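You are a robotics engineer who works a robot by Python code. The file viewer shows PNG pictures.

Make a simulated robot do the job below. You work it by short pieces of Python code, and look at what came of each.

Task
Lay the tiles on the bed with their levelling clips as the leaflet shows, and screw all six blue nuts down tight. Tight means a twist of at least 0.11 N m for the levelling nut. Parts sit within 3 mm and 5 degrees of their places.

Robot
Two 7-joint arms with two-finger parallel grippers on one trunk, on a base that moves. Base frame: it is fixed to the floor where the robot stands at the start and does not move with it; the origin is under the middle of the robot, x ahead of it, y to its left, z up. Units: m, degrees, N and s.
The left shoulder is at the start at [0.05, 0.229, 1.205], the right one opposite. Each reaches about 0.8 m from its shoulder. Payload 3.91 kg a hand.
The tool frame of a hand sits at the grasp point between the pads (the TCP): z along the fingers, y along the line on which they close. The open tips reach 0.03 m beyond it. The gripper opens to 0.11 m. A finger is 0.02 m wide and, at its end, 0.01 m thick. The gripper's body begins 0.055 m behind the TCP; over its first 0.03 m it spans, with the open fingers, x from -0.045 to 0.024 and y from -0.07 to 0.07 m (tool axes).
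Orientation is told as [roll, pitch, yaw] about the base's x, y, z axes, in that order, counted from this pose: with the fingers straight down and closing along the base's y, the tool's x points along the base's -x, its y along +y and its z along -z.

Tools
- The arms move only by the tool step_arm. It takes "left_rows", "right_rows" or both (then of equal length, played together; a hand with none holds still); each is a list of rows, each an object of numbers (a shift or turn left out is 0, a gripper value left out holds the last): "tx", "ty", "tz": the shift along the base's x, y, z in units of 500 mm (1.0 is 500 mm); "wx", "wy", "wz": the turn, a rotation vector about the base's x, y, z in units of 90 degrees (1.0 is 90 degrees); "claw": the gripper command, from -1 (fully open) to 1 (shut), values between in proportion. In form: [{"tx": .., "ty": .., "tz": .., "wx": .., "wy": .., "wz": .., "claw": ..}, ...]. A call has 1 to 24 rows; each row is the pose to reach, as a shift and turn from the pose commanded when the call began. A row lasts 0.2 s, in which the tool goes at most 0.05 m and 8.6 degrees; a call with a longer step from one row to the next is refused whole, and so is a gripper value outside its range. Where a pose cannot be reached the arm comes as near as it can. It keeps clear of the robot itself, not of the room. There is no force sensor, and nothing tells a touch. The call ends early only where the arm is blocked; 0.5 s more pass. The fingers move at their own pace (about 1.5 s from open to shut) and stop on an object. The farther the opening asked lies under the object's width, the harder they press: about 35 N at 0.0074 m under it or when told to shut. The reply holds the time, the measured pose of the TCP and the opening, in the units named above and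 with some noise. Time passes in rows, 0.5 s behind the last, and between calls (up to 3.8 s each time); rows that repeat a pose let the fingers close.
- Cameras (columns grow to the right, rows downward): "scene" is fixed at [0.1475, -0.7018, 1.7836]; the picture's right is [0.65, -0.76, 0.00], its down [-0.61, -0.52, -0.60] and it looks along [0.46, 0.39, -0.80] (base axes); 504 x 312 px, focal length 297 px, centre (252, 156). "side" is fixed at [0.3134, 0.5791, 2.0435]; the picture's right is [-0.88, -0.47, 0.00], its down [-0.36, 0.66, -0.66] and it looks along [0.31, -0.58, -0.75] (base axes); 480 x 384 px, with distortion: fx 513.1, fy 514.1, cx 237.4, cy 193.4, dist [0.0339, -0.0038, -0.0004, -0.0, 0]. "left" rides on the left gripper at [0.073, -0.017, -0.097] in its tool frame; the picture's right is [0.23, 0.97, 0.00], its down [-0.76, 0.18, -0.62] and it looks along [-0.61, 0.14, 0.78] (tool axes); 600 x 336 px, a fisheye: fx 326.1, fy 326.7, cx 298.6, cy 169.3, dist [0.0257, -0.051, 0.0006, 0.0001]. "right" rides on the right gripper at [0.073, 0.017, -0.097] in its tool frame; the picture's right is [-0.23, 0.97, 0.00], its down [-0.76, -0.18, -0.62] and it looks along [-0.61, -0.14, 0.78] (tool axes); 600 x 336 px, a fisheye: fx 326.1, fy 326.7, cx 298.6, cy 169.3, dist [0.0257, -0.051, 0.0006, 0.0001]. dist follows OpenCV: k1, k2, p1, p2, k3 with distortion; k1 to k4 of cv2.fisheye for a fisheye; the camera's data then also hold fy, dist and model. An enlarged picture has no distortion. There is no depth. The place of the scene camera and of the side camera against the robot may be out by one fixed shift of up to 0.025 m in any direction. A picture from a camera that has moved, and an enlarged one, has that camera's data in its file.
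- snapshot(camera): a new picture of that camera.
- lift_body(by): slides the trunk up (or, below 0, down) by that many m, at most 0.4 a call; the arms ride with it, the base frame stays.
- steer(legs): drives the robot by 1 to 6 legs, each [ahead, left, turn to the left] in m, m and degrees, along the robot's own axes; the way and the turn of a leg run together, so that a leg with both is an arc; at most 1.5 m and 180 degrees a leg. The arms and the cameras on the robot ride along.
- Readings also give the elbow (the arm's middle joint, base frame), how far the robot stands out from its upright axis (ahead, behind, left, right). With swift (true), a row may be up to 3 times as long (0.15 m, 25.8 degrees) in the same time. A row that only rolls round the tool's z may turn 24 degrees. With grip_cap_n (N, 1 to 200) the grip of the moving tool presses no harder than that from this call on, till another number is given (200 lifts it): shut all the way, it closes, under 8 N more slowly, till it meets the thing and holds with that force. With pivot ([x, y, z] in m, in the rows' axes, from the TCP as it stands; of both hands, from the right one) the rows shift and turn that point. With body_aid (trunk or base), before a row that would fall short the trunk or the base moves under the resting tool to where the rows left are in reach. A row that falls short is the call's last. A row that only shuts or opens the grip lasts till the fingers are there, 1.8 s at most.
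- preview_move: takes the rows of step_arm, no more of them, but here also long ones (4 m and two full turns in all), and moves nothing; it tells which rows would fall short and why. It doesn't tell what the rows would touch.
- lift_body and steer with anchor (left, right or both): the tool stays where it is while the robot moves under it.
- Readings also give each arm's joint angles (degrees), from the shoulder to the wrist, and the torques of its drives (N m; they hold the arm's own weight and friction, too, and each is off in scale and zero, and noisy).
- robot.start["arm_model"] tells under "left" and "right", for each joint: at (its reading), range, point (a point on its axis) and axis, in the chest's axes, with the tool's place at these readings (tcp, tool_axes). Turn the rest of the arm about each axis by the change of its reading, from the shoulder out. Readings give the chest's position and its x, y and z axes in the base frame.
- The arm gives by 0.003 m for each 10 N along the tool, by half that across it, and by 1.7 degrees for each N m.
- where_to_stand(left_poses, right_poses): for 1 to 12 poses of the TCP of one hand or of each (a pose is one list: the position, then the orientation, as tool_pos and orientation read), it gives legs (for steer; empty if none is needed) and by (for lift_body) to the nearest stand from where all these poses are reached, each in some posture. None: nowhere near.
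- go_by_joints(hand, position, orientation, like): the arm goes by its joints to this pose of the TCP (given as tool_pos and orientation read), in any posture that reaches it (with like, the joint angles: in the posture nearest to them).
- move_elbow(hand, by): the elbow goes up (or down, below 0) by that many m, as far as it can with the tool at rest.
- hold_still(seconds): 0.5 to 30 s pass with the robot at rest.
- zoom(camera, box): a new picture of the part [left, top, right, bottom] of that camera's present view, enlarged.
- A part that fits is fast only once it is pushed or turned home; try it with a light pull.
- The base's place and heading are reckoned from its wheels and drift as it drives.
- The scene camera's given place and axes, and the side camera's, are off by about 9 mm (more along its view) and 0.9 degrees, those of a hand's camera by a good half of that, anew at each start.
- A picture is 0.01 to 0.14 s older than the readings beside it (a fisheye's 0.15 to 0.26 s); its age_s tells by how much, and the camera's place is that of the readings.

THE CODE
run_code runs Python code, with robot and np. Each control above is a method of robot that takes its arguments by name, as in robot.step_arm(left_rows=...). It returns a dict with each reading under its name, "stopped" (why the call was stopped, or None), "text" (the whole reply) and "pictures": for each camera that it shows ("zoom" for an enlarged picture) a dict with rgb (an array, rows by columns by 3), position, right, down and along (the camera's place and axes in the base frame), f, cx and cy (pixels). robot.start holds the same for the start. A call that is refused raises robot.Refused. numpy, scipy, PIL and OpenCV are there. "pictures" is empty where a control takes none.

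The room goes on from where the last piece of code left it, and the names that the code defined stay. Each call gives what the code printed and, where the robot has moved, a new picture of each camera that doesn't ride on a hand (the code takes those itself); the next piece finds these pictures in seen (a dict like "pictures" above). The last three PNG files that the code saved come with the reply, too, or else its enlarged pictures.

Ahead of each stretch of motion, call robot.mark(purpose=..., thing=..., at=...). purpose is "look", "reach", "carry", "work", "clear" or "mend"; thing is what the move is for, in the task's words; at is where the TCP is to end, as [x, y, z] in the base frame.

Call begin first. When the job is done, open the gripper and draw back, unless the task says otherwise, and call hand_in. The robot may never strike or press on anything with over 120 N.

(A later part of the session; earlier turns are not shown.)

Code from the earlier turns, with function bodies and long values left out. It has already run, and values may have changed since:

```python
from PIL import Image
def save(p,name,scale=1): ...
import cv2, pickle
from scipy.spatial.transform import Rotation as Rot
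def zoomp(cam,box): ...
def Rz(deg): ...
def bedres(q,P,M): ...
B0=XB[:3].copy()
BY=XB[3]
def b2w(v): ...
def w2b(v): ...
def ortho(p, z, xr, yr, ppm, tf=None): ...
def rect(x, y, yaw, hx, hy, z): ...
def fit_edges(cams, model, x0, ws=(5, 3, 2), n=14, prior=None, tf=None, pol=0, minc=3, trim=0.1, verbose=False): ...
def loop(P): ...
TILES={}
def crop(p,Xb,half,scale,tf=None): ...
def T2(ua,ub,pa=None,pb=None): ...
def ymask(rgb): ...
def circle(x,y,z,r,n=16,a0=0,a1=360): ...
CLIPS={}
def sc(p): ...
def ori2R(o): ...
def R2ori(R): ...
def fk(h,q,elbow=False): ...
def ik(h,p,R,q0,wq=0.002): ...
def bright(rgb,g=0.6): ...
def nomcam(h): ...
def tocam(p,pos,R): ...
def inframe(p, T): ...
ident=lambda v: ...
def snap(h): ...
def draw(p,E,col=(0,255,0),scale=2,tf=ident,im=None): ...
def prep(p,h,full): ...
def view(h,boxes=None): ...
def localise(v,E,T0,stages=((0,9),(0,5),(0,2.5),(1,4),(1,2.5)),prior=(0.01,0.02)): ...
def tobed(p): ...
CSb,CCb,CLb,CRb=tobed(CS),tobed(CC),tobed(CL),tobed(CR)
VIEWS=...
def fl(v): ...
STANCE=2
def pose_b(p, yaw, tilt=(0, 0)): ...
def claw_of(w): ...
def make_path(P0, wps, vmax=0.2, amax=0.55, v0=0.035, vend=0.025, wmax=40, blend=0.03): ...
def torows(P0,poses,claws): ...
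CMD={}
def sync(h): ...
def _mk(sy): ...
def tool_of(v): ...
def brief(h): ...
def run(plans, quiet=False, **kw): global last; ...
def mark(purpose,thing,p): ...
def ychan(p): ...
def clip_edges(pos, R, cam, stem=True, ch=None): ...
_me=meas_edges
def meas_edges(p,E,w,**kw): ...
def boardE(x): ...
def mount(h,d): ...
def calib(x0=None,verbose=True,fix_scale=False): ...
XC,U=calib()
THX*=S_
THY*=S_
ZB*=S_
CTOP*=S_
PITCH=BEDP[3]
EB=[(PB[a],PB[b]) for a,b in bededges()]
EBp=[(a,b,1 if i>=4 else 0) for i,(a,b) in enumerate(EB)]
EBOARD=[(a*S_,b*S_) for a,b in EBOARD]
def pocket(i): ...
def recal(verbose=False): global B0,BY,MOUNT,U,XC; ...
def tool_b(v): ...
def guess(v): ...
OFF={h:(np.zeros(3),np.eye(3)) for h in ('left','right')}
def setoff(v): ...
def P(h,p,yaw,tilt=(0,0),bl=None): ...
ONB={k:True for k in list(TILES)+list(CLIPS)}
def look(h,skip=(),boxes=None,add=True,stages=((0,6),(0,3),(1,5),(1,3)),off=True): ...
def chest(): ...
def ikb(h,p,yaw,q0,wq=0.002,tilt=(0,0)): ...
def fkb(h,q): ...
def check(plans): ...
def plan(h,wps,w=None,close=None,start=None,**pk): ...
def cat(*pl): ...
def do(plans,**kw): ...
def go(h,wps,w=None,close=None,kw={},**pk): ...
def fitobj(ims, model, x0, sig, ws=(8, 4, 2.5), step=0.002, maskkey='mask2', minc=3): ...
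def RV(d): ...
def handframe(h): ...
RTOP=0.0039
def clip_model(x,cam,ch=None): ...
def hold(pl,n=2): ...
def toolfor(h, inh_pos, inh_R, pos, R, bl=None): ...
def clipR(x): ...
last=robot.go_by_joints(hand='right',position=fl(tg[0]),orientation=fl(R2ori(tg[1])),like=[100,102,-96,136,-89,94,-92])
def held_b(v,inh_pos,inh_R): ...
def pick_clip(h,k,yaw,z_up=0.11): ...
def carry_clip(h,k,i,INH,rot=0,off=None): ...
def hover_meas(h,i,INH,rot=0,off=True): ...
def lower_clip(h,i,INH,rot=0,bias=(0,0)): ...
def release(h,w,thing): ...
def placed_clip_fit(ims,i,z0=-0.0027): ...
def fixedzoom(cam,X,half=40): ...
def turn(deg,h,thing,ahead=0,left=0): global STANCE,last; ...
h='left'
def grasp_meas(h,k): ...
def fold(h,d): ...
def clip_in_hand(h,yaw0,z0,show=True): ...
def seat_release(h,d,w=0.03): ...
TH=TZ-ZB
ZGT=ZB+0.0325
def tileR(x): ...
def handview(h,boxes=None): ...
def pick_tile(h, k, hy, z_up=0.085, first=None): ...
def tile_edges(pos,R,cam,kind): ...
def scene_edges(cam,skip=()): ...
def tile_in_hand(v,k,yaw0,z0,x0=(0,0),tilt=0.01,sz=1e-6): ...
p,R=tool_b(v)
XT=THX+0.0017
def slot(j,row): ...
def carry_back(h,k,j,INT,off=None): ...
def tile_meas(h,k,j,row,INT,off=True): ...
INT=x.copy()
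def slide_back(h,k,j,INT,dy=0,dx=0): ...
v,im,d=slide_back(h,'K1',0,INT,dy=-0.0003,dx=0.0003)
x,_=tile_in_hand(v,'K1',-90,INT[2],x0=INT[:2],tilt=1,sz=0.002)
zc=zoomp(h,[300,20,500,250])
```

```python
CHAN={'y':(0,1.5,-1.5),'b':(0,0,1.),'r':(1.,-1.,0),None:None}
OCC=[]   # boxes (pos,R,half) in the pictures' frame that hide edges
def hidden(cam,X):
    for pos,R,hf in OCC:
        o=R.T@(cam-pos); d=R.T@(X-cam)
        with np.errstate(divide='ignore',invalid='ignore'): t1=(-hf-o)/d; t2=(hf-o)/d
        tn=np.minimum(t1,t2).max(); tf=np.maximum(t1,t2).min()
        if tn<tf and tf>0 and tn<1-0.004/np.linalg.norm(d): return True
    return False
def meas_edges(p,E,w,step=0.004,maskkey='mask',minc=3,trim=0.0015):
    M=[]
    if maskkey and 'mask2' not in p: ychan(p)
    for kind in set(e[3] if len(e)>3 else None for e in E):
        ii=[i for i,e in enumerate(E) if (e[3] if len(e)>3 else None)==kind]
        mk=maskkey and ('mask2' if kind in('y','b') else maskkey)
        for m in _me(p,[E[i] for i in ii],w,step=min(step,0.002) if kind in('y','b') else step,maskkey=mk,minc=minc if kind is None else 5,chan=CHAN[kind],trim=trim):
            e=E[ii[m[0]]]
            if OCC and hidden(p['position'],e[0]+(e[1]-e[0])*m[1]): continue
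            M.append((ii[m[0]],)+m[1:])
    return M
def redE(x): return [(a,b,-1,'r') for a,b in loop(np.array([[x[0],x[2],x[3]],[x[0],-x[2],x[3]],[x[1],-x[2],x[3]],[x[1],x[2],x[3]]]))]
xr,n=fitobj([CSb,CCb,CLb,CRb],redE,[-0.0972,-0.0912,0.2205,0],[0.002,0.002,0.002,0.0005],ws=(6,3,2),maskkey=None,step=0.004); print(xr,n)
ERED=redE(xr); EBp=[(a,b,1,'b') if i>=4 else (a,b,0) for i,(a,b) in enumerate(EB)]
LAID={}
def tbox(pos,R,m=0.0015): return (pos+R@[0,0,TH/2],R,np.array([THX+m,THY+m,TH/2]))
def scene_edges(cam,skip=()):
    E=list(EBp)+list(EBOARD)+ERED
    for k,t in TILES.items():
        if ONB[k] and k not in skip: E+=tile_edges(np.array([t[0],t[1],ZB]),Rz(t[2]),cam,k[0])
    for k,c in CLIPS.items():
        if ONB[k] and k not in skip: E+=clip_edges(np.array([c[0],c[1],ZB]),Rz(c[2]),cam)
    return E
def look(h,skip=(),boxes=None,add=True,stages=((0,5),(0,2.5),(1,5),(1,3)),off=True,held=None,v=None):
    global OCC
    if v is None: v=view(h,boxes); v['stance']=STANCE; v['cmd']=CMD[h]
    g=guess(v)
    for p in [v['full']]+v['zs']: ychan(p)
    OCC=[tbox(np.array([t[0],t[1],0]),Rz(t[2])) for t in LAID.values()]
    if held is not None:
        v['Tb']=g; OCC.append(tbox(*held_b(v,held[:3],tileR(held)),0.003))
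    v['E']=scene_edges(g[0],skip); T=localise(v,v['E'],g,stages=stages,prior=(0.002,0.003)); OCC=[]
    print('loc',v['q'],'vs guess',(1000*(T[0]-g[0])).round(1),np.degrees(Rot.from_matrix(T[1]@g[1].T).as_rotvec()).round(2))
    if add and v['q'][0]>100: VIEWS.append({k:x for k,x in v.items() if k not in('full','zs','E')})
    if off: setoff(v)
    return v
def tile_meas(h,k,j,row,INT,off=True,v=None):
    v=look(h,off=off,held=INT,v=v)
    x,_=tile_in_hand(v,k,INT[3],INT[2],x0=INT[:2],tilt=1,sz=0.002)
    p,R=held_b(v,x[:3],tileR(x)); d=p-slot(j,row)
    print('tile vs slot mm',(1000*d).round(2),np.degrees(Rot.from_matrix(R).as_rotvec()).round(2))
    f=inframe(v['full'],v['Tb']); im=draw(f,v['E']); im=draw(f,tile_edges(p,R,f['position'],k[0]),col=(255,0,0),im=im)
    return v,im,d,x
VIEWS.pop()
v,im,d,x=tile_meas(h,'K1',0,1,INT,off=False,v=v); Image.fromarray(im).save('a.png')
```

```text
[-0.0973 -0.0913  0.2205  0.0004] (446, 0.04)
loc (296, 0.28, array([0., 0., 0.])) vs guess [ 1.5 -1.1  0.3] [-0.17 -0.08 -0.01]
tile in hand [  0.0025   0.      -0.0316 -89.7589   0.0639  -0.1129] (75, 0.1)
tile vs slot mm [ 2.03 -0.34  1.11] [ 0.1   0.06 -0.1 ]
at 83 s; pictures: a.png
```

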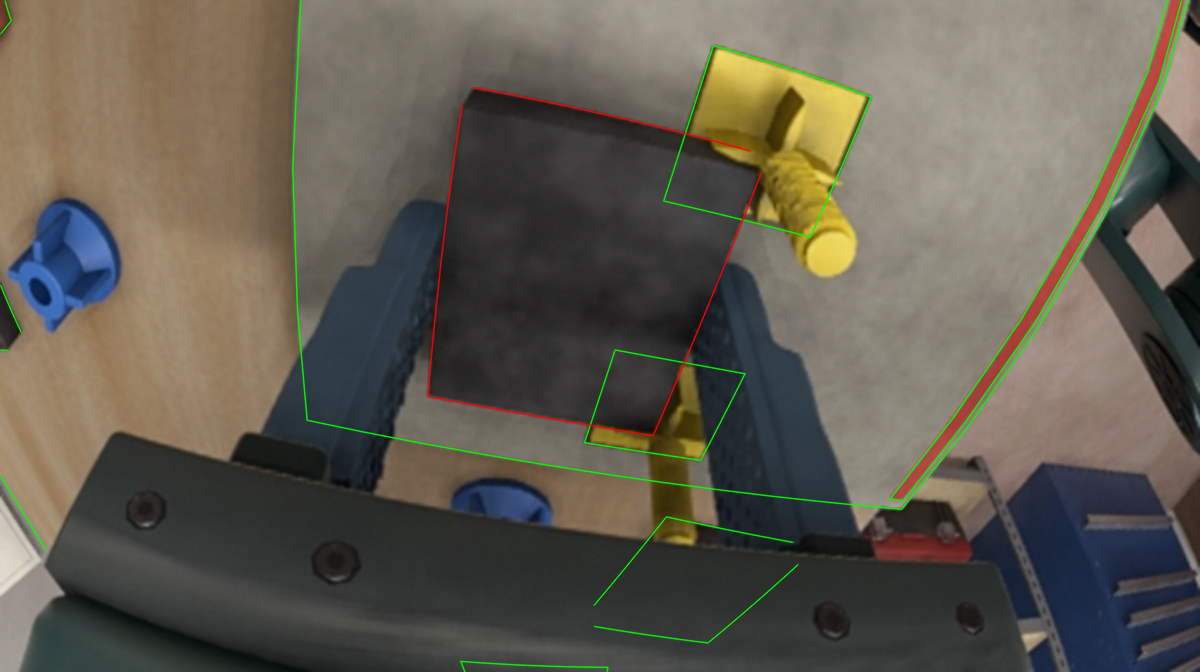

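```python
za=fixedzoom('scene',slot(0,1)+[-0.01,0,0.01],half=20); zb=fixedzoom('side',slot(1,1)+[-0.01,0,0.01],half=40)
p,R=held_b(v,x[:3],tileR(x))
Eall=[(p+R@a,p+R@b) for z in (0,TH) for a,b in loop(rect(0,0,0,THX,THY,z))]
Image.fromarray(draw(za,Eall+EB,scale=2.8)).save('a.png')
zc=zoomp(h,[350,40,440,130]); q=inframe(zc,v['Tb']); c=pocket(1)
E2=Eall+EB+[e for z in (0.0115,) for e in circle(c[0],c[1],z,0.005)]+circle(c[0],c[1],CTOP-0.0021,RTOP)
Image.fromarray(np.hstack([draw(q,E2,scale=1.25),cv2.resize(zc['rgb'],None,fx=1.25,fy=1.25,interpolation=cv2.INTER_CUBIC)])).save('b.png')
```

```text
at 83 s; pictures: a.png, b.png
```

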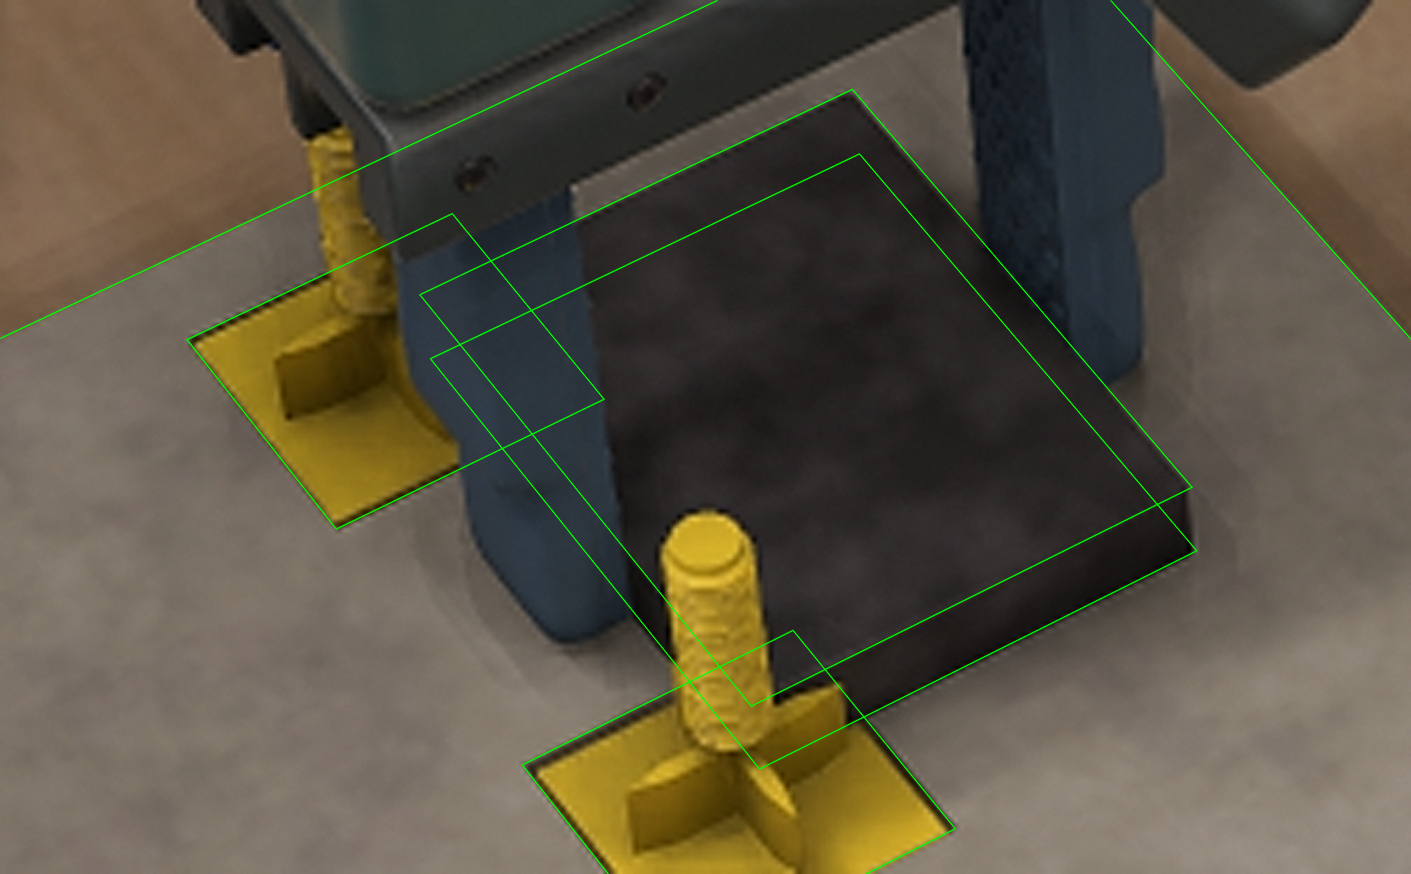

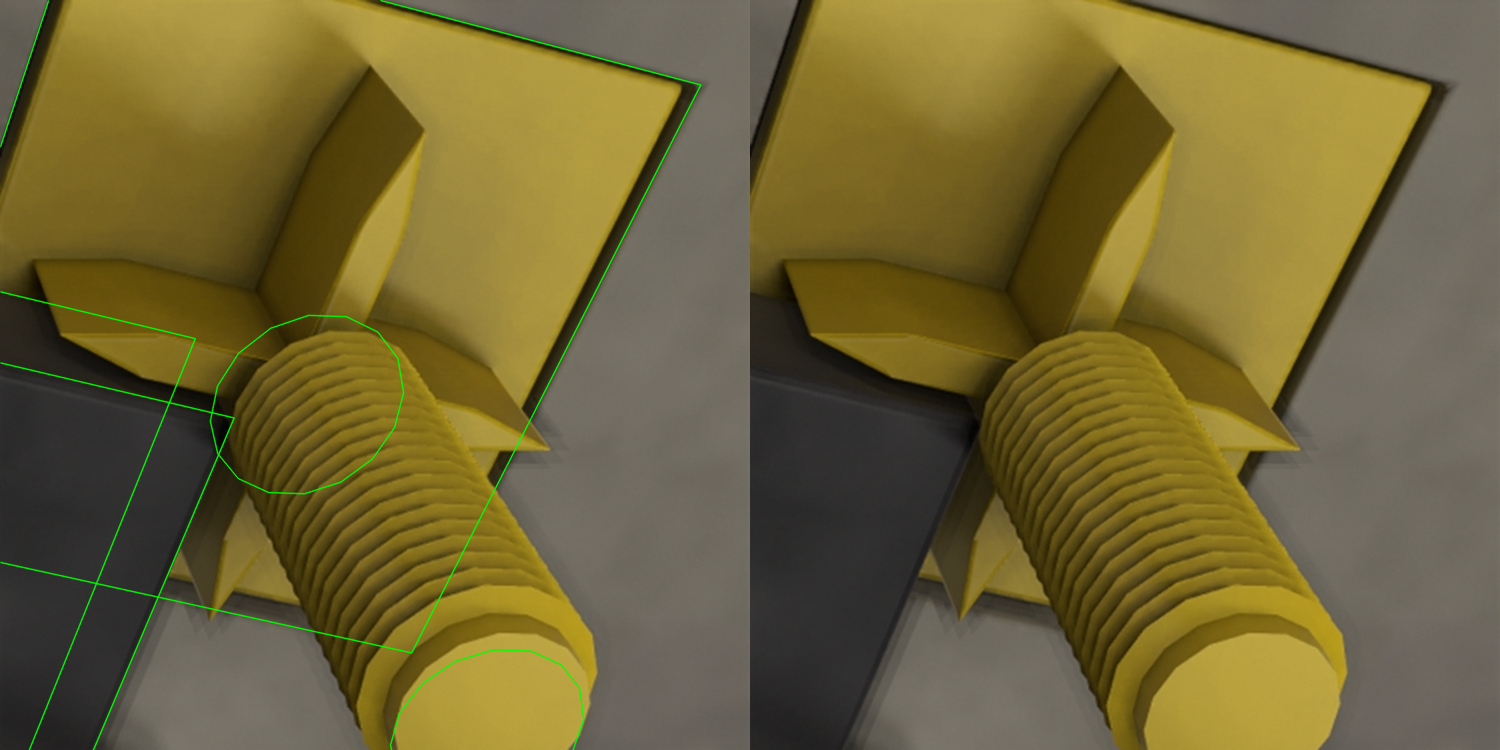

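```python
def nudge(h,d,thing,w=None,n=2,purpose='carry'):
    tg=(CMD[h][0]+Rz(BY)@np.array(d),CMD[h][1]); mark(purpose,thing,tg[0]); run({h:([tg]*n,[None]*n)})
nudge(h,[-0.0018,0.0002,-0.0014],'tile')
v,im,d,x=tile_meas(h,'K1',0,1,INT,off=False)
zc=zoomp(h,[300,20,500,250]); save(zc,'b.png',1.8)
```

```text
t=83.8 left err=[ 3.3 -1.   4.1] w=0.0575 q=[72.2, 94.4, -89.1, 132.0, -100.5, 76.7, -15.8] t7=0.02 chest=1.203
loc (292, 0.37, array([0., 0., 0.])) vs guess [ 1.5 -0.5 -0. ] [ 0.02 -0.09  0.05]
tile in hand [  0.0026   0.      -0.0316 -89.7627   0.063   -0.1266] (74, 0.1)
tile vs slot mm [ 0.79 -0.42  1.16] [ 0.14 -0.04 -0.12]
at 84 s; pictures: scene, side, b.png
```

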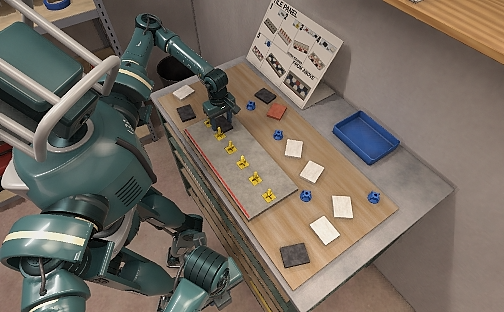

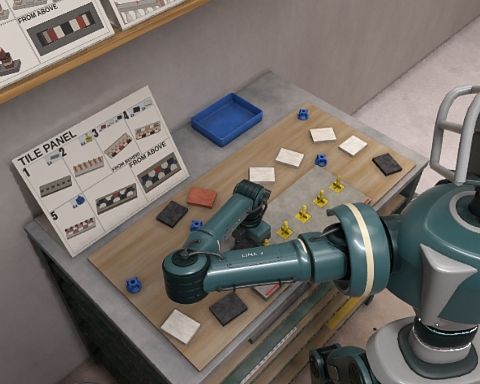

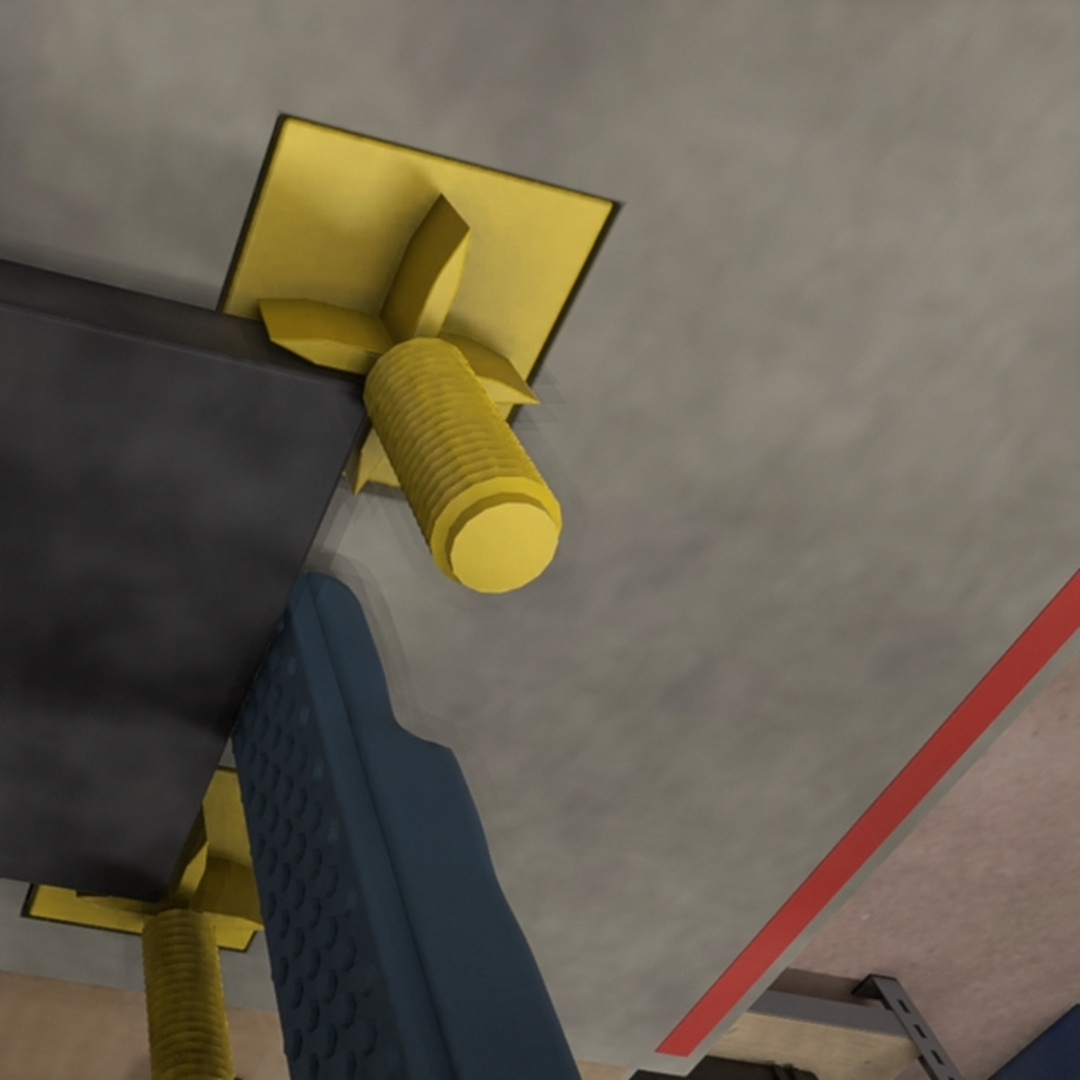

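```python
ZC=0.0011   # what the fit reads when a tile lies on the bed
tg=(CMD[h][0]+Rz(BY)@np.array([0.0008,0,0.0026]),CMD[h][1]); mark('clear','tile',tg[0]); run({h:([tg,tg],[None,0.067])})
LAID['b0']=np.r_[slot(0,1)[:2],0]
recal(); print(U['left'],B0,BY)
def pick_tile(h,k,hy,z_up=0.085,first=None,off=None):
    t=TILES[k]; yaw=hy+t[2]; p0=w2b(CMD[h][0]); up=(CMD[h][0]+[0,0,z_up-p0[2]],CMD[h][1],0.025)
    OFF[h]=off or (np.zeros(3),np.eye(3)); first=first or [up]
    a=plan(h,first+[P(h,[t[0],t[1],0.075],yaw,bl=0.033),P(h,[t[0],t[1],ZGT],yaw)],w=lambda s:0.076 if s>len(first)-0.1 else None,close=0.0,vend=0.015)
    mark('reach','tile',b2w([t[0],t[1],ZGT])); do({h:a})
    assert 0.055<last[h+'_width']<0.060
    v=look(h,skip=(k,),add=False); p,R=tool_b(v); print('tool-tile',(p[:2]-t[:2])*1000,'tips over board',p[2]-0.03-ZB)
    x,im=tile_in_hand(v,k,-hy,ZB-p[2]); x[4:6]=0
    return v,x,im
def carry_back(h,k,j,INT,off=None,via=None):
    ONB[k]=False; OFF[h]=off or (np.zeros(3),np.eye(3)); ip,iR=INT[:3],tileR(INT); s=slot(j,1); I=np.eye(3)
    up=(CMD[h][0]+[0,0,0.058],CMD[h][1],0.027)
    a=hold(plan(h,[up,toolfor(h,ip,iR,s+[0.06,0,0.036],I,bl=0.025),toolfor(h,ip,iR,s+[0.018,0,0.005],I)],vend=0.012),2)
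    mark('carry','tile',b2w(s+[0,0,0.032])); do({h:a})
    return tile_meas(h,k,j,1,INT)
def slide_back(h,k,j,INT,dy=0,dx=0):
    ip,iR=INT[:3],tileR(INT); s=slot(j,1)+[dx,dy,ZC-0.0002]; I=np.eye(3)
    a=hold(plan(h,[toolfor(h,ip,iR,s+[0.0155,0,0],I,bl=0.002),toolfor(h,ip,iR,s,I)],vmax=0.022,v0=0.015,vend=0.008),1)
    mark('carry','tile',a[0][-1][0]); do({h:a})
    return tile_meas(h,k,j,1,INT,off=False)
v,INT,im0=pick_tile(h,'W1',90); Image.fromarray(im0).save('a.png')
zb=fixedzoom('scene',slot(0,1)+[-0.01,0,0.01],half=30); save(zb,'b.png',2.5)
```

```text
t=84.5 left err=[-0.2 -0.5 -0.4] w=0.0675 q=[72.0, 94.4, -89.1, 132.1, -100.6, 76.7, -15.6] t7=-0.07 chest=1.2027
[ 0.0044  0.0033  0.0031  0.0015 -0.0011 -0.0081] [ 0.602  -0.2669  0.9093] -16.54798334023419
t=88.6 left err=[-0.3  1.  -0.2] w=0.0573 q=[77.3, 40.6, -84.6, 72.2, -98.4, 84.2, -68.4] t7=-0.07 chest=1.2003
loc (187, 0.15, array([0., 0., 0.])) vs guess [ 0.8 -0.1  0.6] [-0.03 -0.09  0.02]
left tool in bed [ 0.1966 -0.0827  0.0164] [-0.2   0.03 44.31] off [ 0.4 -0.4 -1.1] [ 0.19  0.07 -0.13]
tool-tile [-0.4962  0.3101] tips over board 0.0035766555211470367
tile in hand [  0.0001   0.      -0.0336 -90.1083   0.0056  -0.3855] (109, 0.24)
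at 89 s; pictures: scene, side, a.png, b.png
```

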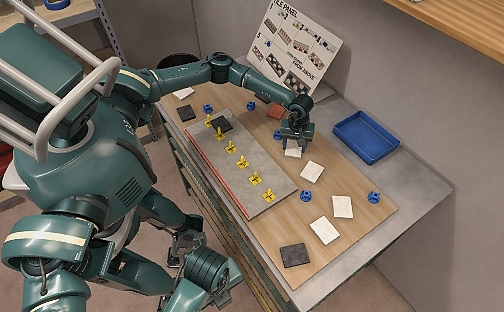

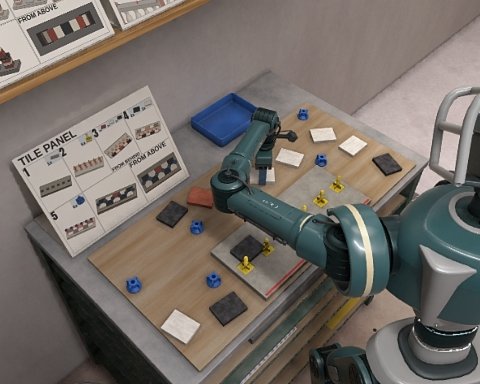

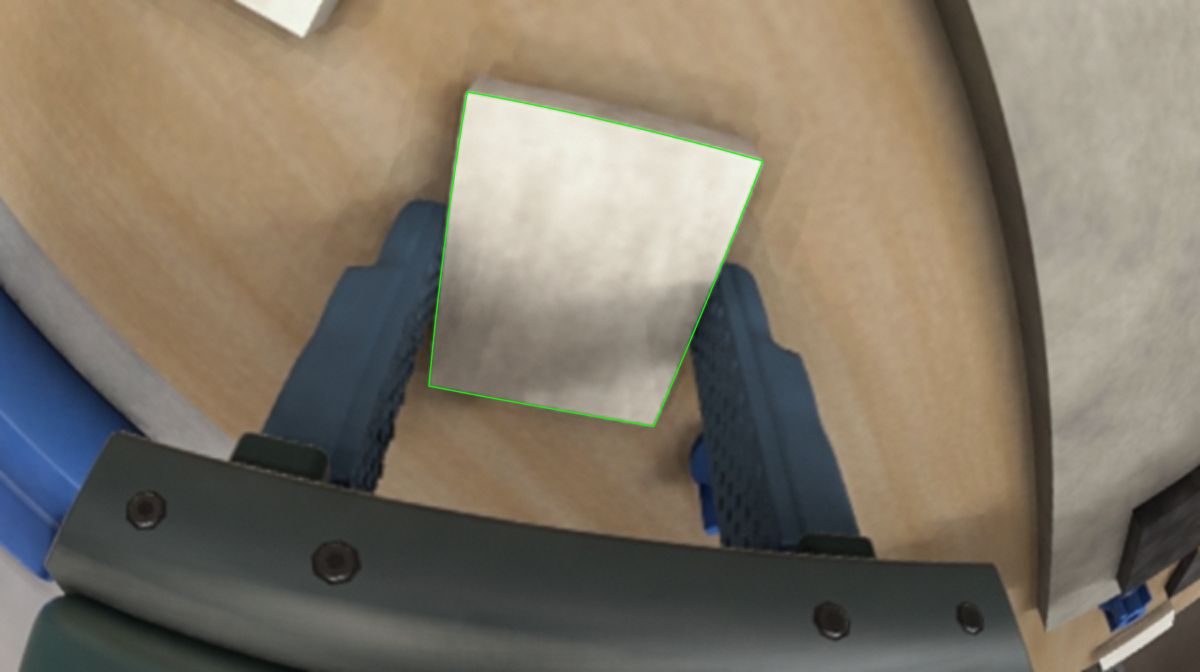

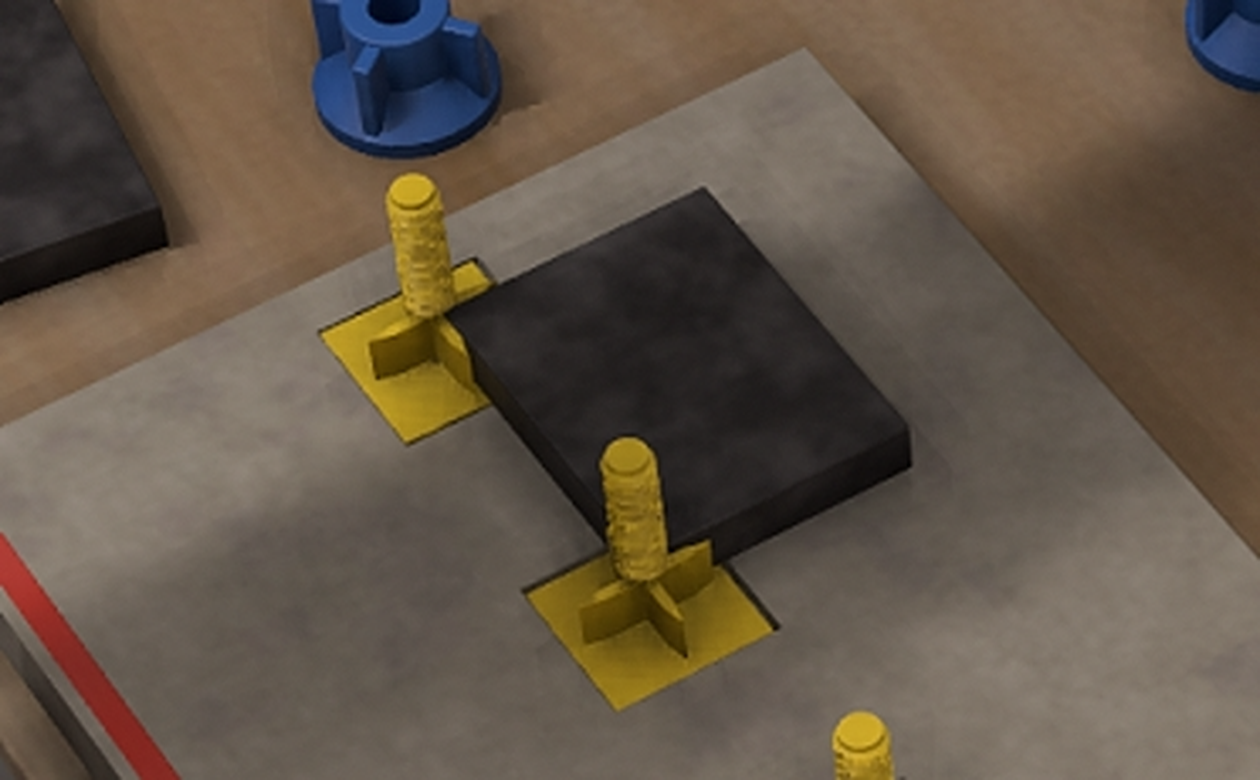

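```python
def carry_back(h,k,j,INT,off=None,dy=-0.0008):
    ONB[k]=False; OFF[h]=off or (np.zeros(3),np.eye(3)); ip,iR=INT[:3],tileR(INT); s=slot(j,1); I=np.eye(3)
    up=(CMD[h][0]+[0,0,0.058],CMD[h][1],0.027)
    a=hold(plan(h,[up,toolfor(h,ip,iR,s+[0.04,dy-0.002,0.04],I,bl=0.02),toolfor(h,ip,iR,s+[0.018,dy,0.005],I)],vend=0.012),2)
    mark('carry','tile',b2w(s+[0,0,0.032])); do({h:a})
    return tile_meas(h,k,j,1,INT)
v,im,d,INT=carry_back(h,'W1',1,INT); Image.fromarray(im).save('a.png')
```

```text
t=91.3 left err=[ 1.6 -1.2  1.3] w=0.0573 q=[70.7, 77.6, -82.9, 125.2, -99.9, 82.8, -6.4] t7=-0.01 chest=1.2043
loc (332, 0.21, array([0., 0., 0.])) vs guess [-0.3 -0.1  0.1] [ 0.03 -0.09  0.01]
left tool in bed [0.0486 0.0763 0.0389] [ 0.21  0.11 90.03] off [ 0.4  0.9 -0.3] [ 0.04 -0.23  0.08]
tile in hand [ -0.0001   0.0001  -0.0333 -90.0734   0.198   -0.2557] (101, 0.14)
tile vs slot mm [17.71 -2.07  5.58] [ 0.15  0.41 -0.04]
at 91 s; pictures: scene, side, a.png
```

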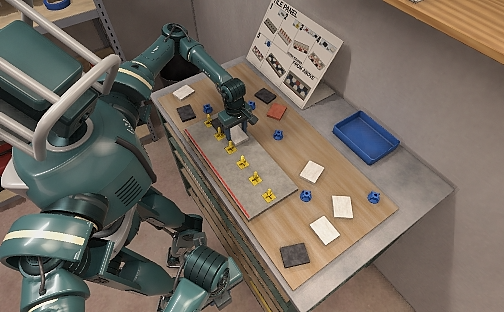

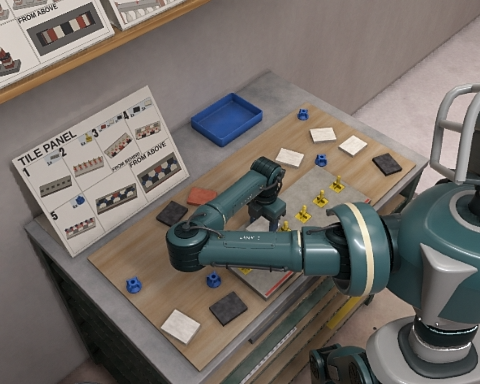

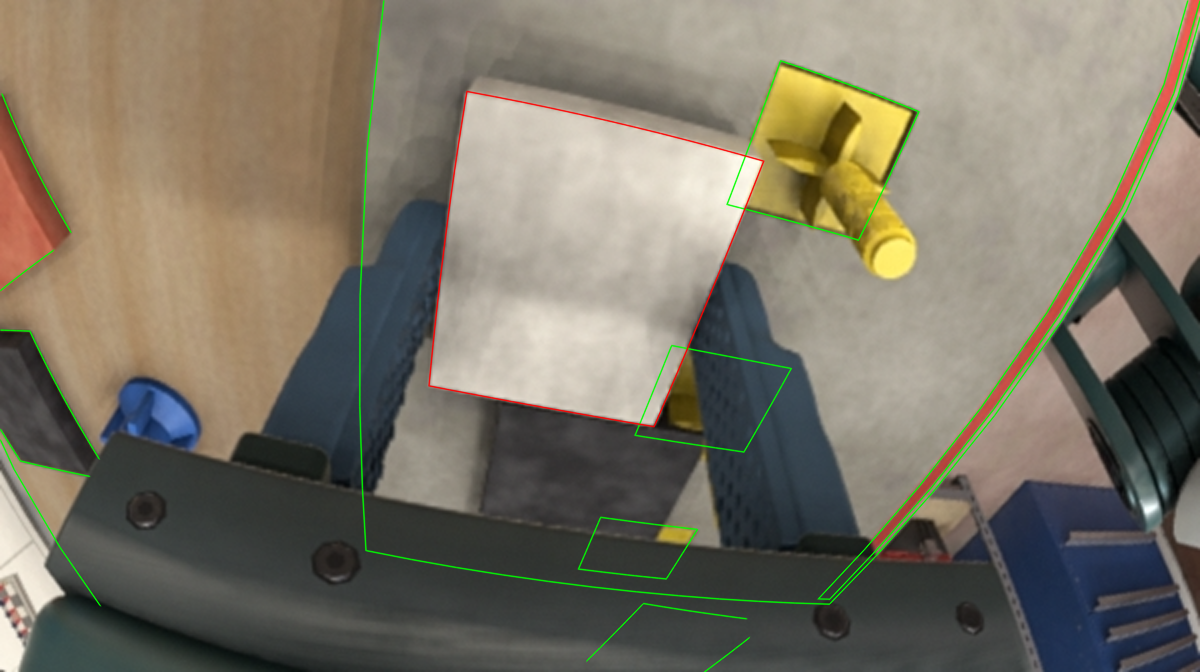

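```python
INT[4:6]*=0.3
v,im,d,x=slide_back(h,'W1',1,INT,dy=-0.0004,dx=0.0); Image.fromarray(im).save('a.png')
zc=zoomp(h,[300,20,500,250]); save(zc,'b.png',1.6)
```

```text
t=92.7 left err=[-0.3  0.8  0.1] w=0.0573 q=[69.6, 78.6, -83.5, 128.9, -101.8, 82.2, -3.3] t7=-0.09 chest=1.2042
loc (301, 0.22, array([0., 0., 0.])) vs guess [ 2.3 -1.   0.9] [-0.09 -0.04 -0.05]
tile in hand [ -0.0001   0.      -0.0333 -90.0921   0.0833  -0.2326] (96, 0.13)
tile vs slot mm [2.5  0.32 1.25] [ 0.25 -0.13  0.02]
at 93 s; pictures: scene, side, a.png, b.png
```

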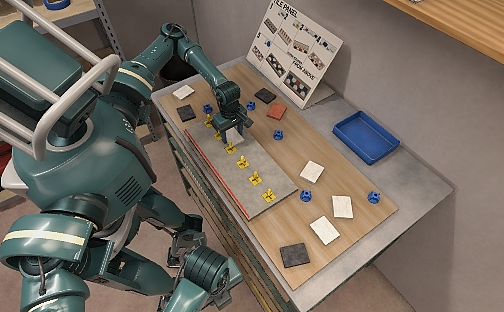

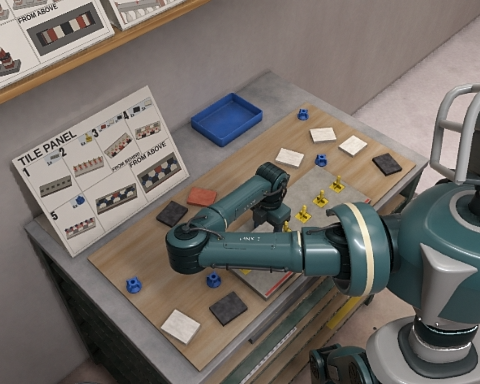

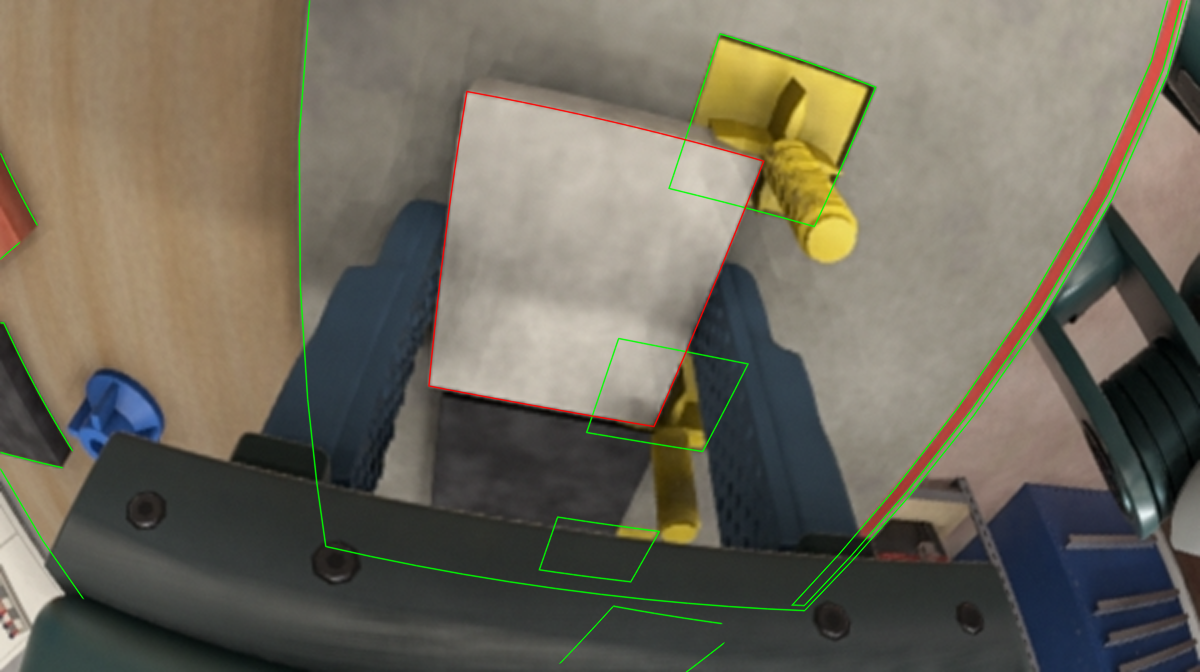

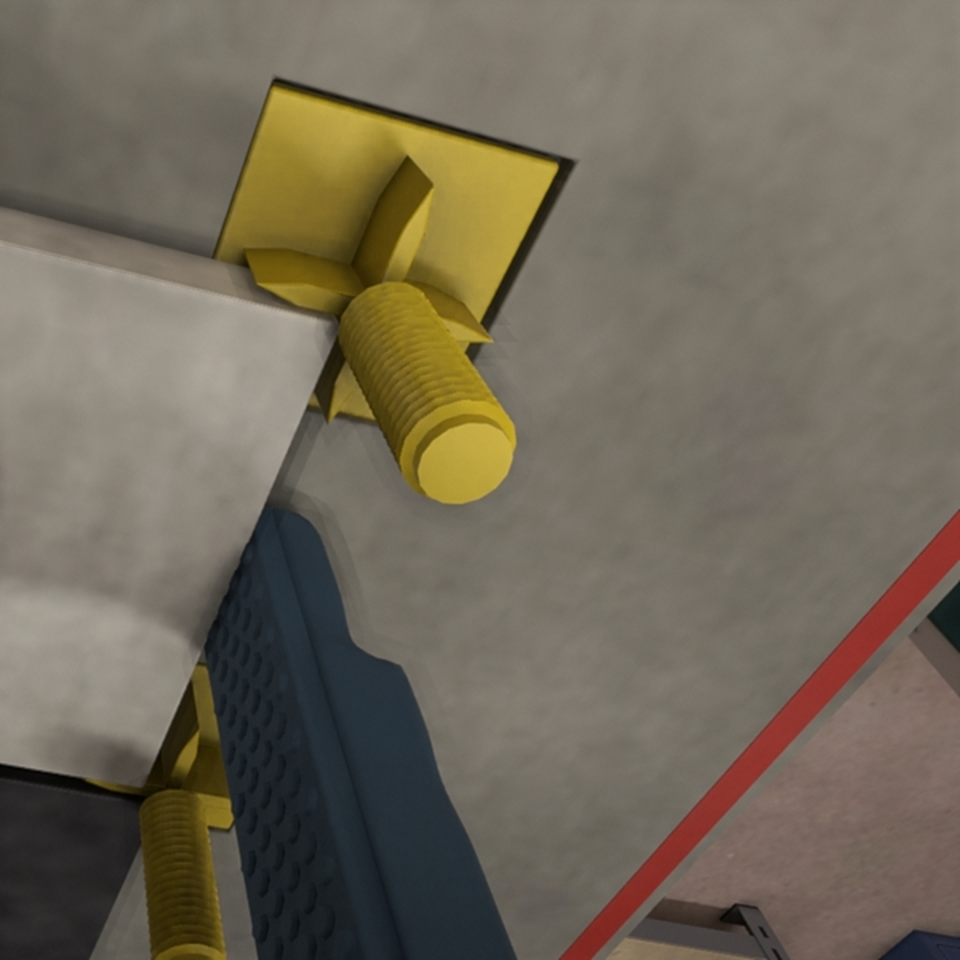

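```python
VIEWS.pop()
def settle():
    global last
    last=robot.hold_still(seconds=0.5)
settle(); print(brief(h))
v,im,d,x=tile_meas(h,'W1',1,1,INT,off=False)
zc=zoomp(h,[300,20,500,250]); save(zc,'b.png',1.6)
```

```text
t=93.2 left err=[-0.3  0.8  0.1] w=0.0573 q=[69.6, 78.6, -83.4, 128.9, -101.8, 82.1, -3.3] t7=-0.07 chest=1.2043
loc (306, 0.22, array([0., 0., 0.])) vs guess [ 0.3 -0.6  0.9] [-0.06 -0.07 -0.05]
tile in hand [ -0.0001   0.      -0.0333 -90.0976   0.0633  -0.2336] (88, 0.11)
tile vs slot mm [0.52 0.78 1.24] [ 0.26 -0.15  0.  ]
at 93 s; pictures: scene, side, b.png
```

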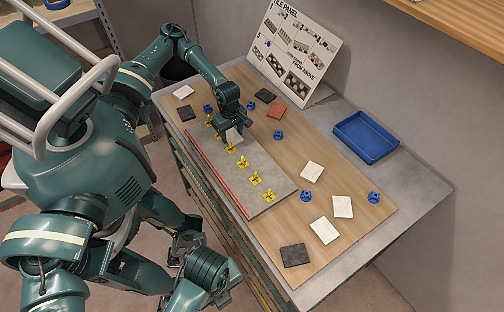

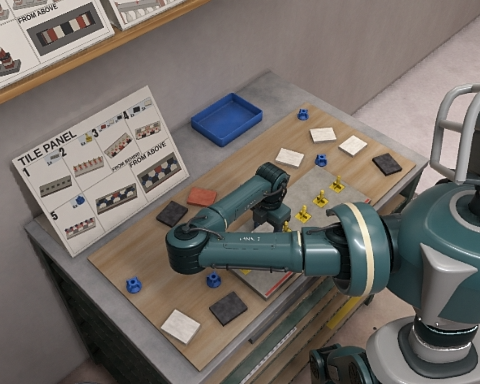

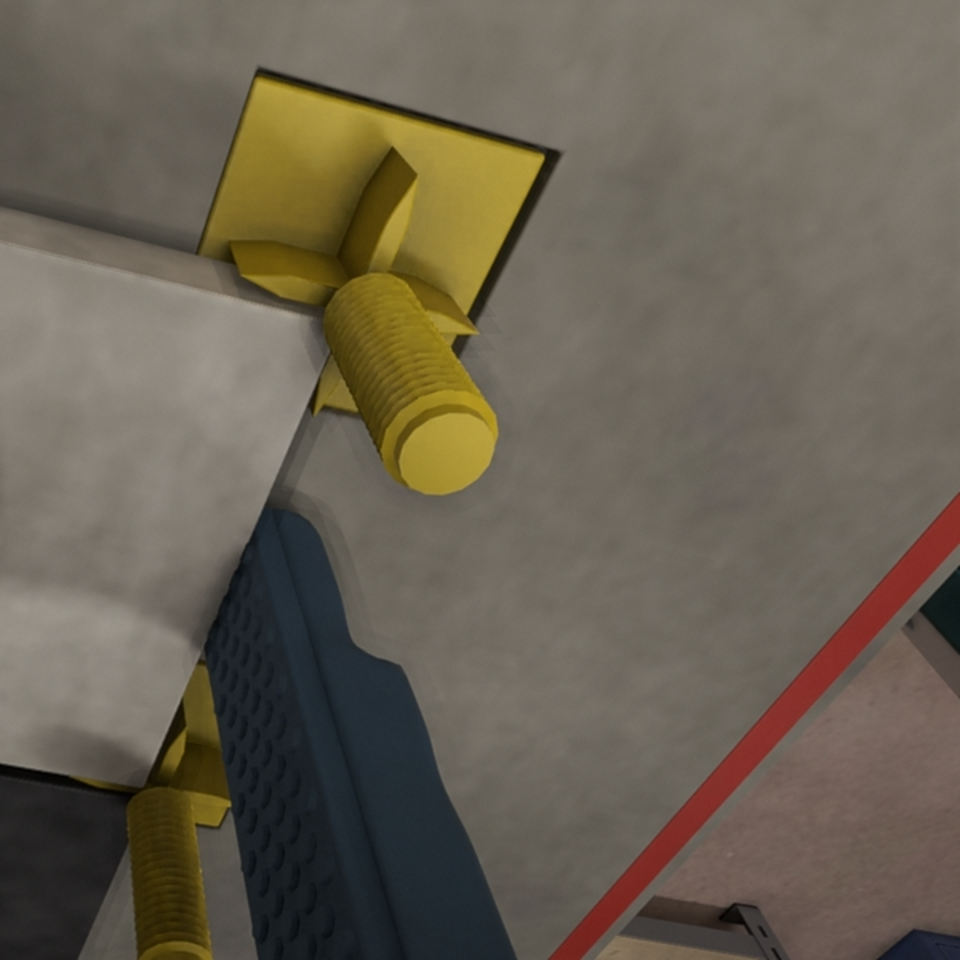

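```python
def settle():
    global last
    last=robot.hold_still(seconds=0.6)
def carry_back(h,k,j,INT,off=None,dy=-0.0008):
    ONB[k]=False; OFF[h]=off or (np.zeros(3),np.eye(3)); ip,iR=INT[:3],tileR(INT); s=slot(j,1); I=np.eye(3)
    up=(CMD[h][0]+[0,0,0.058],CMD[h][1],0.027)
    a=plan(h,[up,toolfor(h,ip,iR,s+[0.04,dy-0.002,0.04],I,bl=0.02),toolfor(h,ip,iR,s+[0.018,dy,0.005],I)],vend=0.012)
    mark('carry','tile',b2w(s+[0,0,0.032])); do({h:a}); settle()
    return tile_meas(h,k,j,1,INT)
def slide_back(h,k,j,INT,dy=0,dx=0):
    ip,iR=INT[:3],tileR(INT); s=slot(j,1)+[dx,dy,ZC-0.0002]; I=np.eye(3)
    a=plan(h,[toolfor(h,ip,iR,s+[0.0155,0,0],I,bl=0.002),toolfor(h,ip,iR,s,I)],vmax=0.022,v0=0.015,vend=0.008)
    mark('carry','tile',a[0][-1][0]); do({h:a}); settle()
    return tile_meas(h,k,j,1,INT,off=False)
release(h,0.067,'tile'); LAID['b1']=np.r_[slot(1,1)[:2],0]
v,INT,im0=pick_tile(h,'R',90)
v,im,d,INT=carry_back(h,'R',2,INT); Image.fromarray(np.vstack([im0,im])).save('a.png')
```

```text
t=97.5 left err=[ 1.3  1.5 -0.4] w=0.0575 q=[72.6, 62.6, -80.7, 71.9, -95.8, 81.5, -105.0] t7=-0.1 chest=1.2046
loc (60, 0.15, array([0.0001, 0.0001, 0.    ])) vs guess [ 0.8  0.5 -0.1] [-0.1   0.25  0.1 ]
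left tool in bed [0.2623 0.1082 0.0155] [-0.03  0.23 30.39] off [-1.5 -1.4 -0.2] [ 0.08 -0.22  0.04]
tool-tile [1.0426 1.7312] tips over board 0.002659807137160016
tile in hand [  0.0025   0.0001  -0.0327 -89.9704  -0.0024  -0.0011] (76, 0.22)
t=100.3 left err=[-1.2  0.2  0.3] w=0.0575 q=[74.6, 61.6, -84.5, 118.1, -100.3, 86.5, 2.1] t7=-0.08 chest=1.2023
loc (218, 0.22, array([0., 0., 0.])) vs guess [ 0.2 -0.7 -0.2] [-0.03 -0.12  0.07]
left tool in bed [ 0.0483 -0.0036  0.0385] [-0.02 -0.17 89.88] off [ 0.5  0.2 -0.8] [-0.15  0.07  0.09]
tile in hand [  0.0025  -0.      -0.0324 -90.1098  -0.4617  -0.4837] (84, 0.16)
tile vs slot mm [17.63 -1.02  6.09] [ 0.65 -0.48 -0.23]
at 101 s; pictures: scene, side, a.png
```

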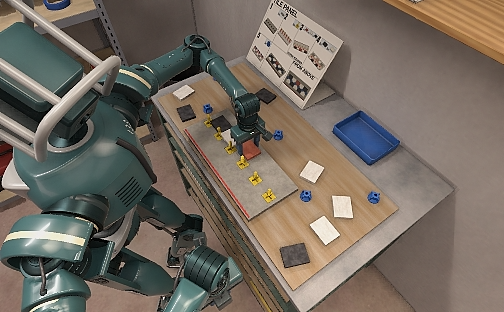

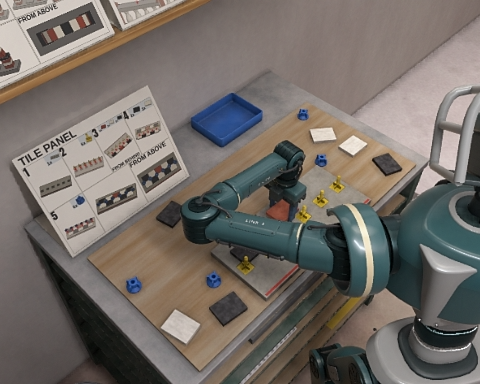

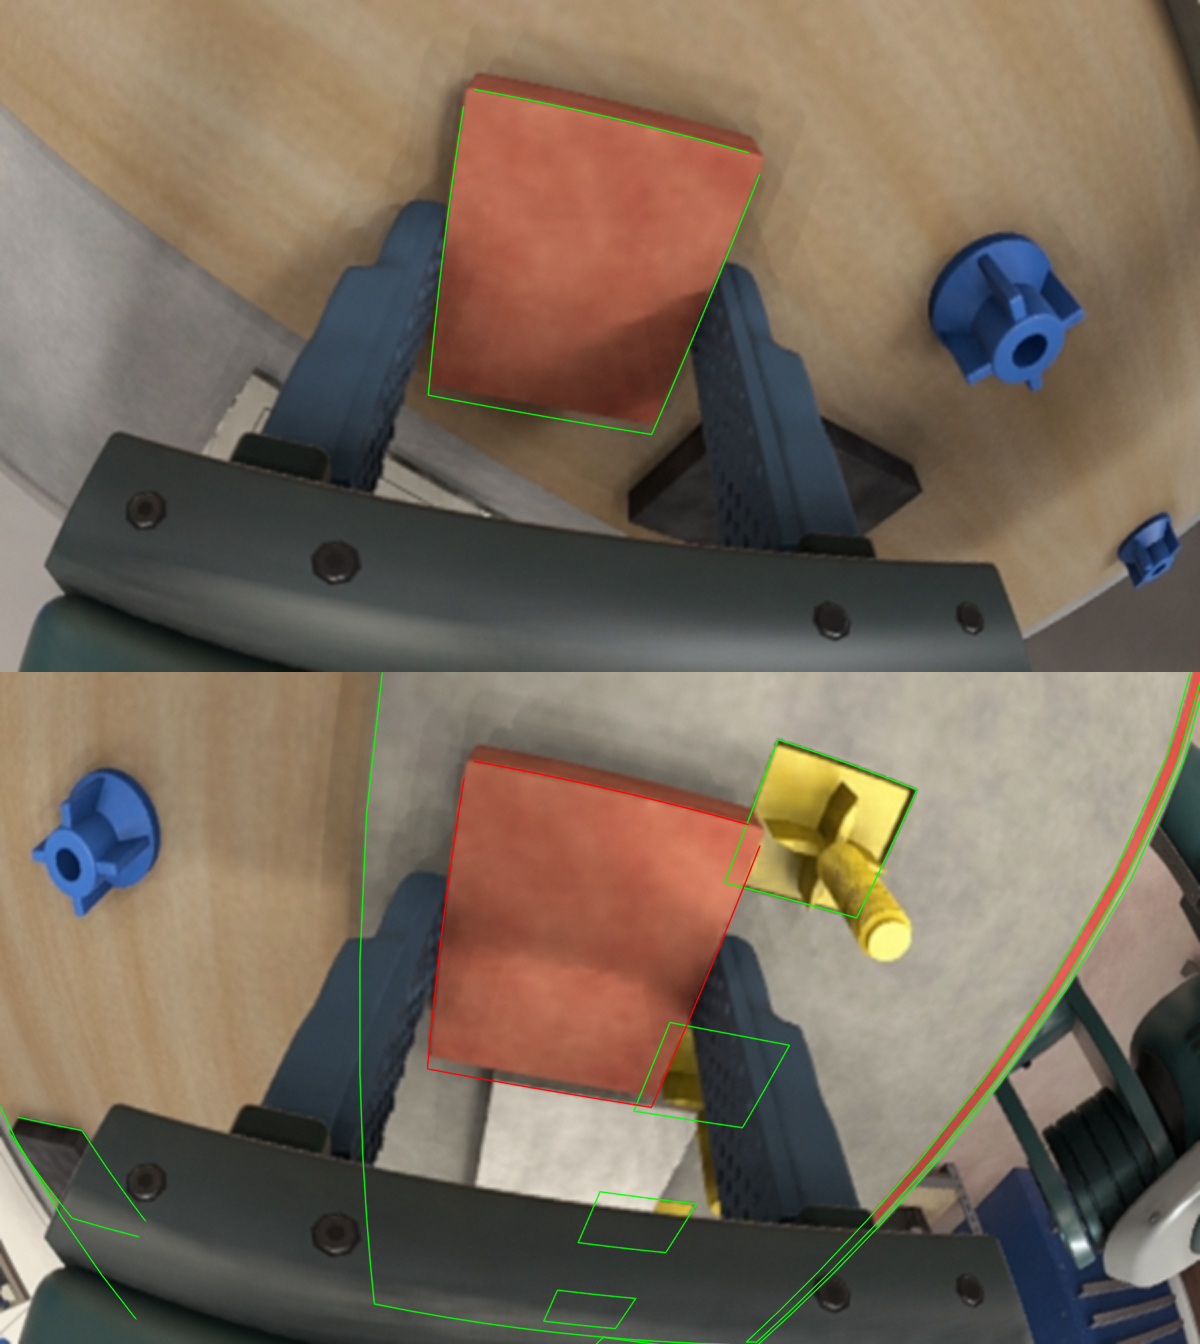

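```python
def tile_edges(pos,R,cam,kind):
    E=[]; c=R.T@(cam-pos)
    for (A,B),(A2,B2) in zip(loop(rect(0,0,0,THX,THY,TH)),loop(rect(0,0,0,THX,THY,-ZC*0.7))):
        n=(A+B)/2*[1,1,0]; n/=np.linalg.norm(n); facing=(c-A)@n>0; e=(A2,B2) if facing else (A,B)
        if kind=='K': E.append((pos+R@e[0],pos+R@e[1],1))
        elif kind=='W': E.append((pos+R@A,pos+R@B,-1))
        else: E.append((pos+R@e[0],pos+R@e[1],-1,'r'))
    return E
INT[0]=-0.001; INT[4:6]=0
VIEWS.pop(); v,im,d,INT=tile_meas(h,'R',2,1,INT,v=v); Image.fromarray(im).save('a.png')
```

```text
loc (214, 0.16, array([0., 0., 0.])) vs guess [ 0.4 -0.9 -0.4] [ 0.01 -0.04 -0.01]
left tool in bed [ 0.0484 -0.0037  0.0384] [ 0.06 -0.21 89.81] off [ 0.4  0.3 -0.7] [-0.22  0.    0.16]
tile in hand [ -0.001    0.      -0.0326 -89.9908   0.1473   0.0705] (104, 0.06)
tile vs slot mm [17.66 -4.53  5.71] [ 0.14  0.21 -0.18]
at 101 s; pictures: a.png
```

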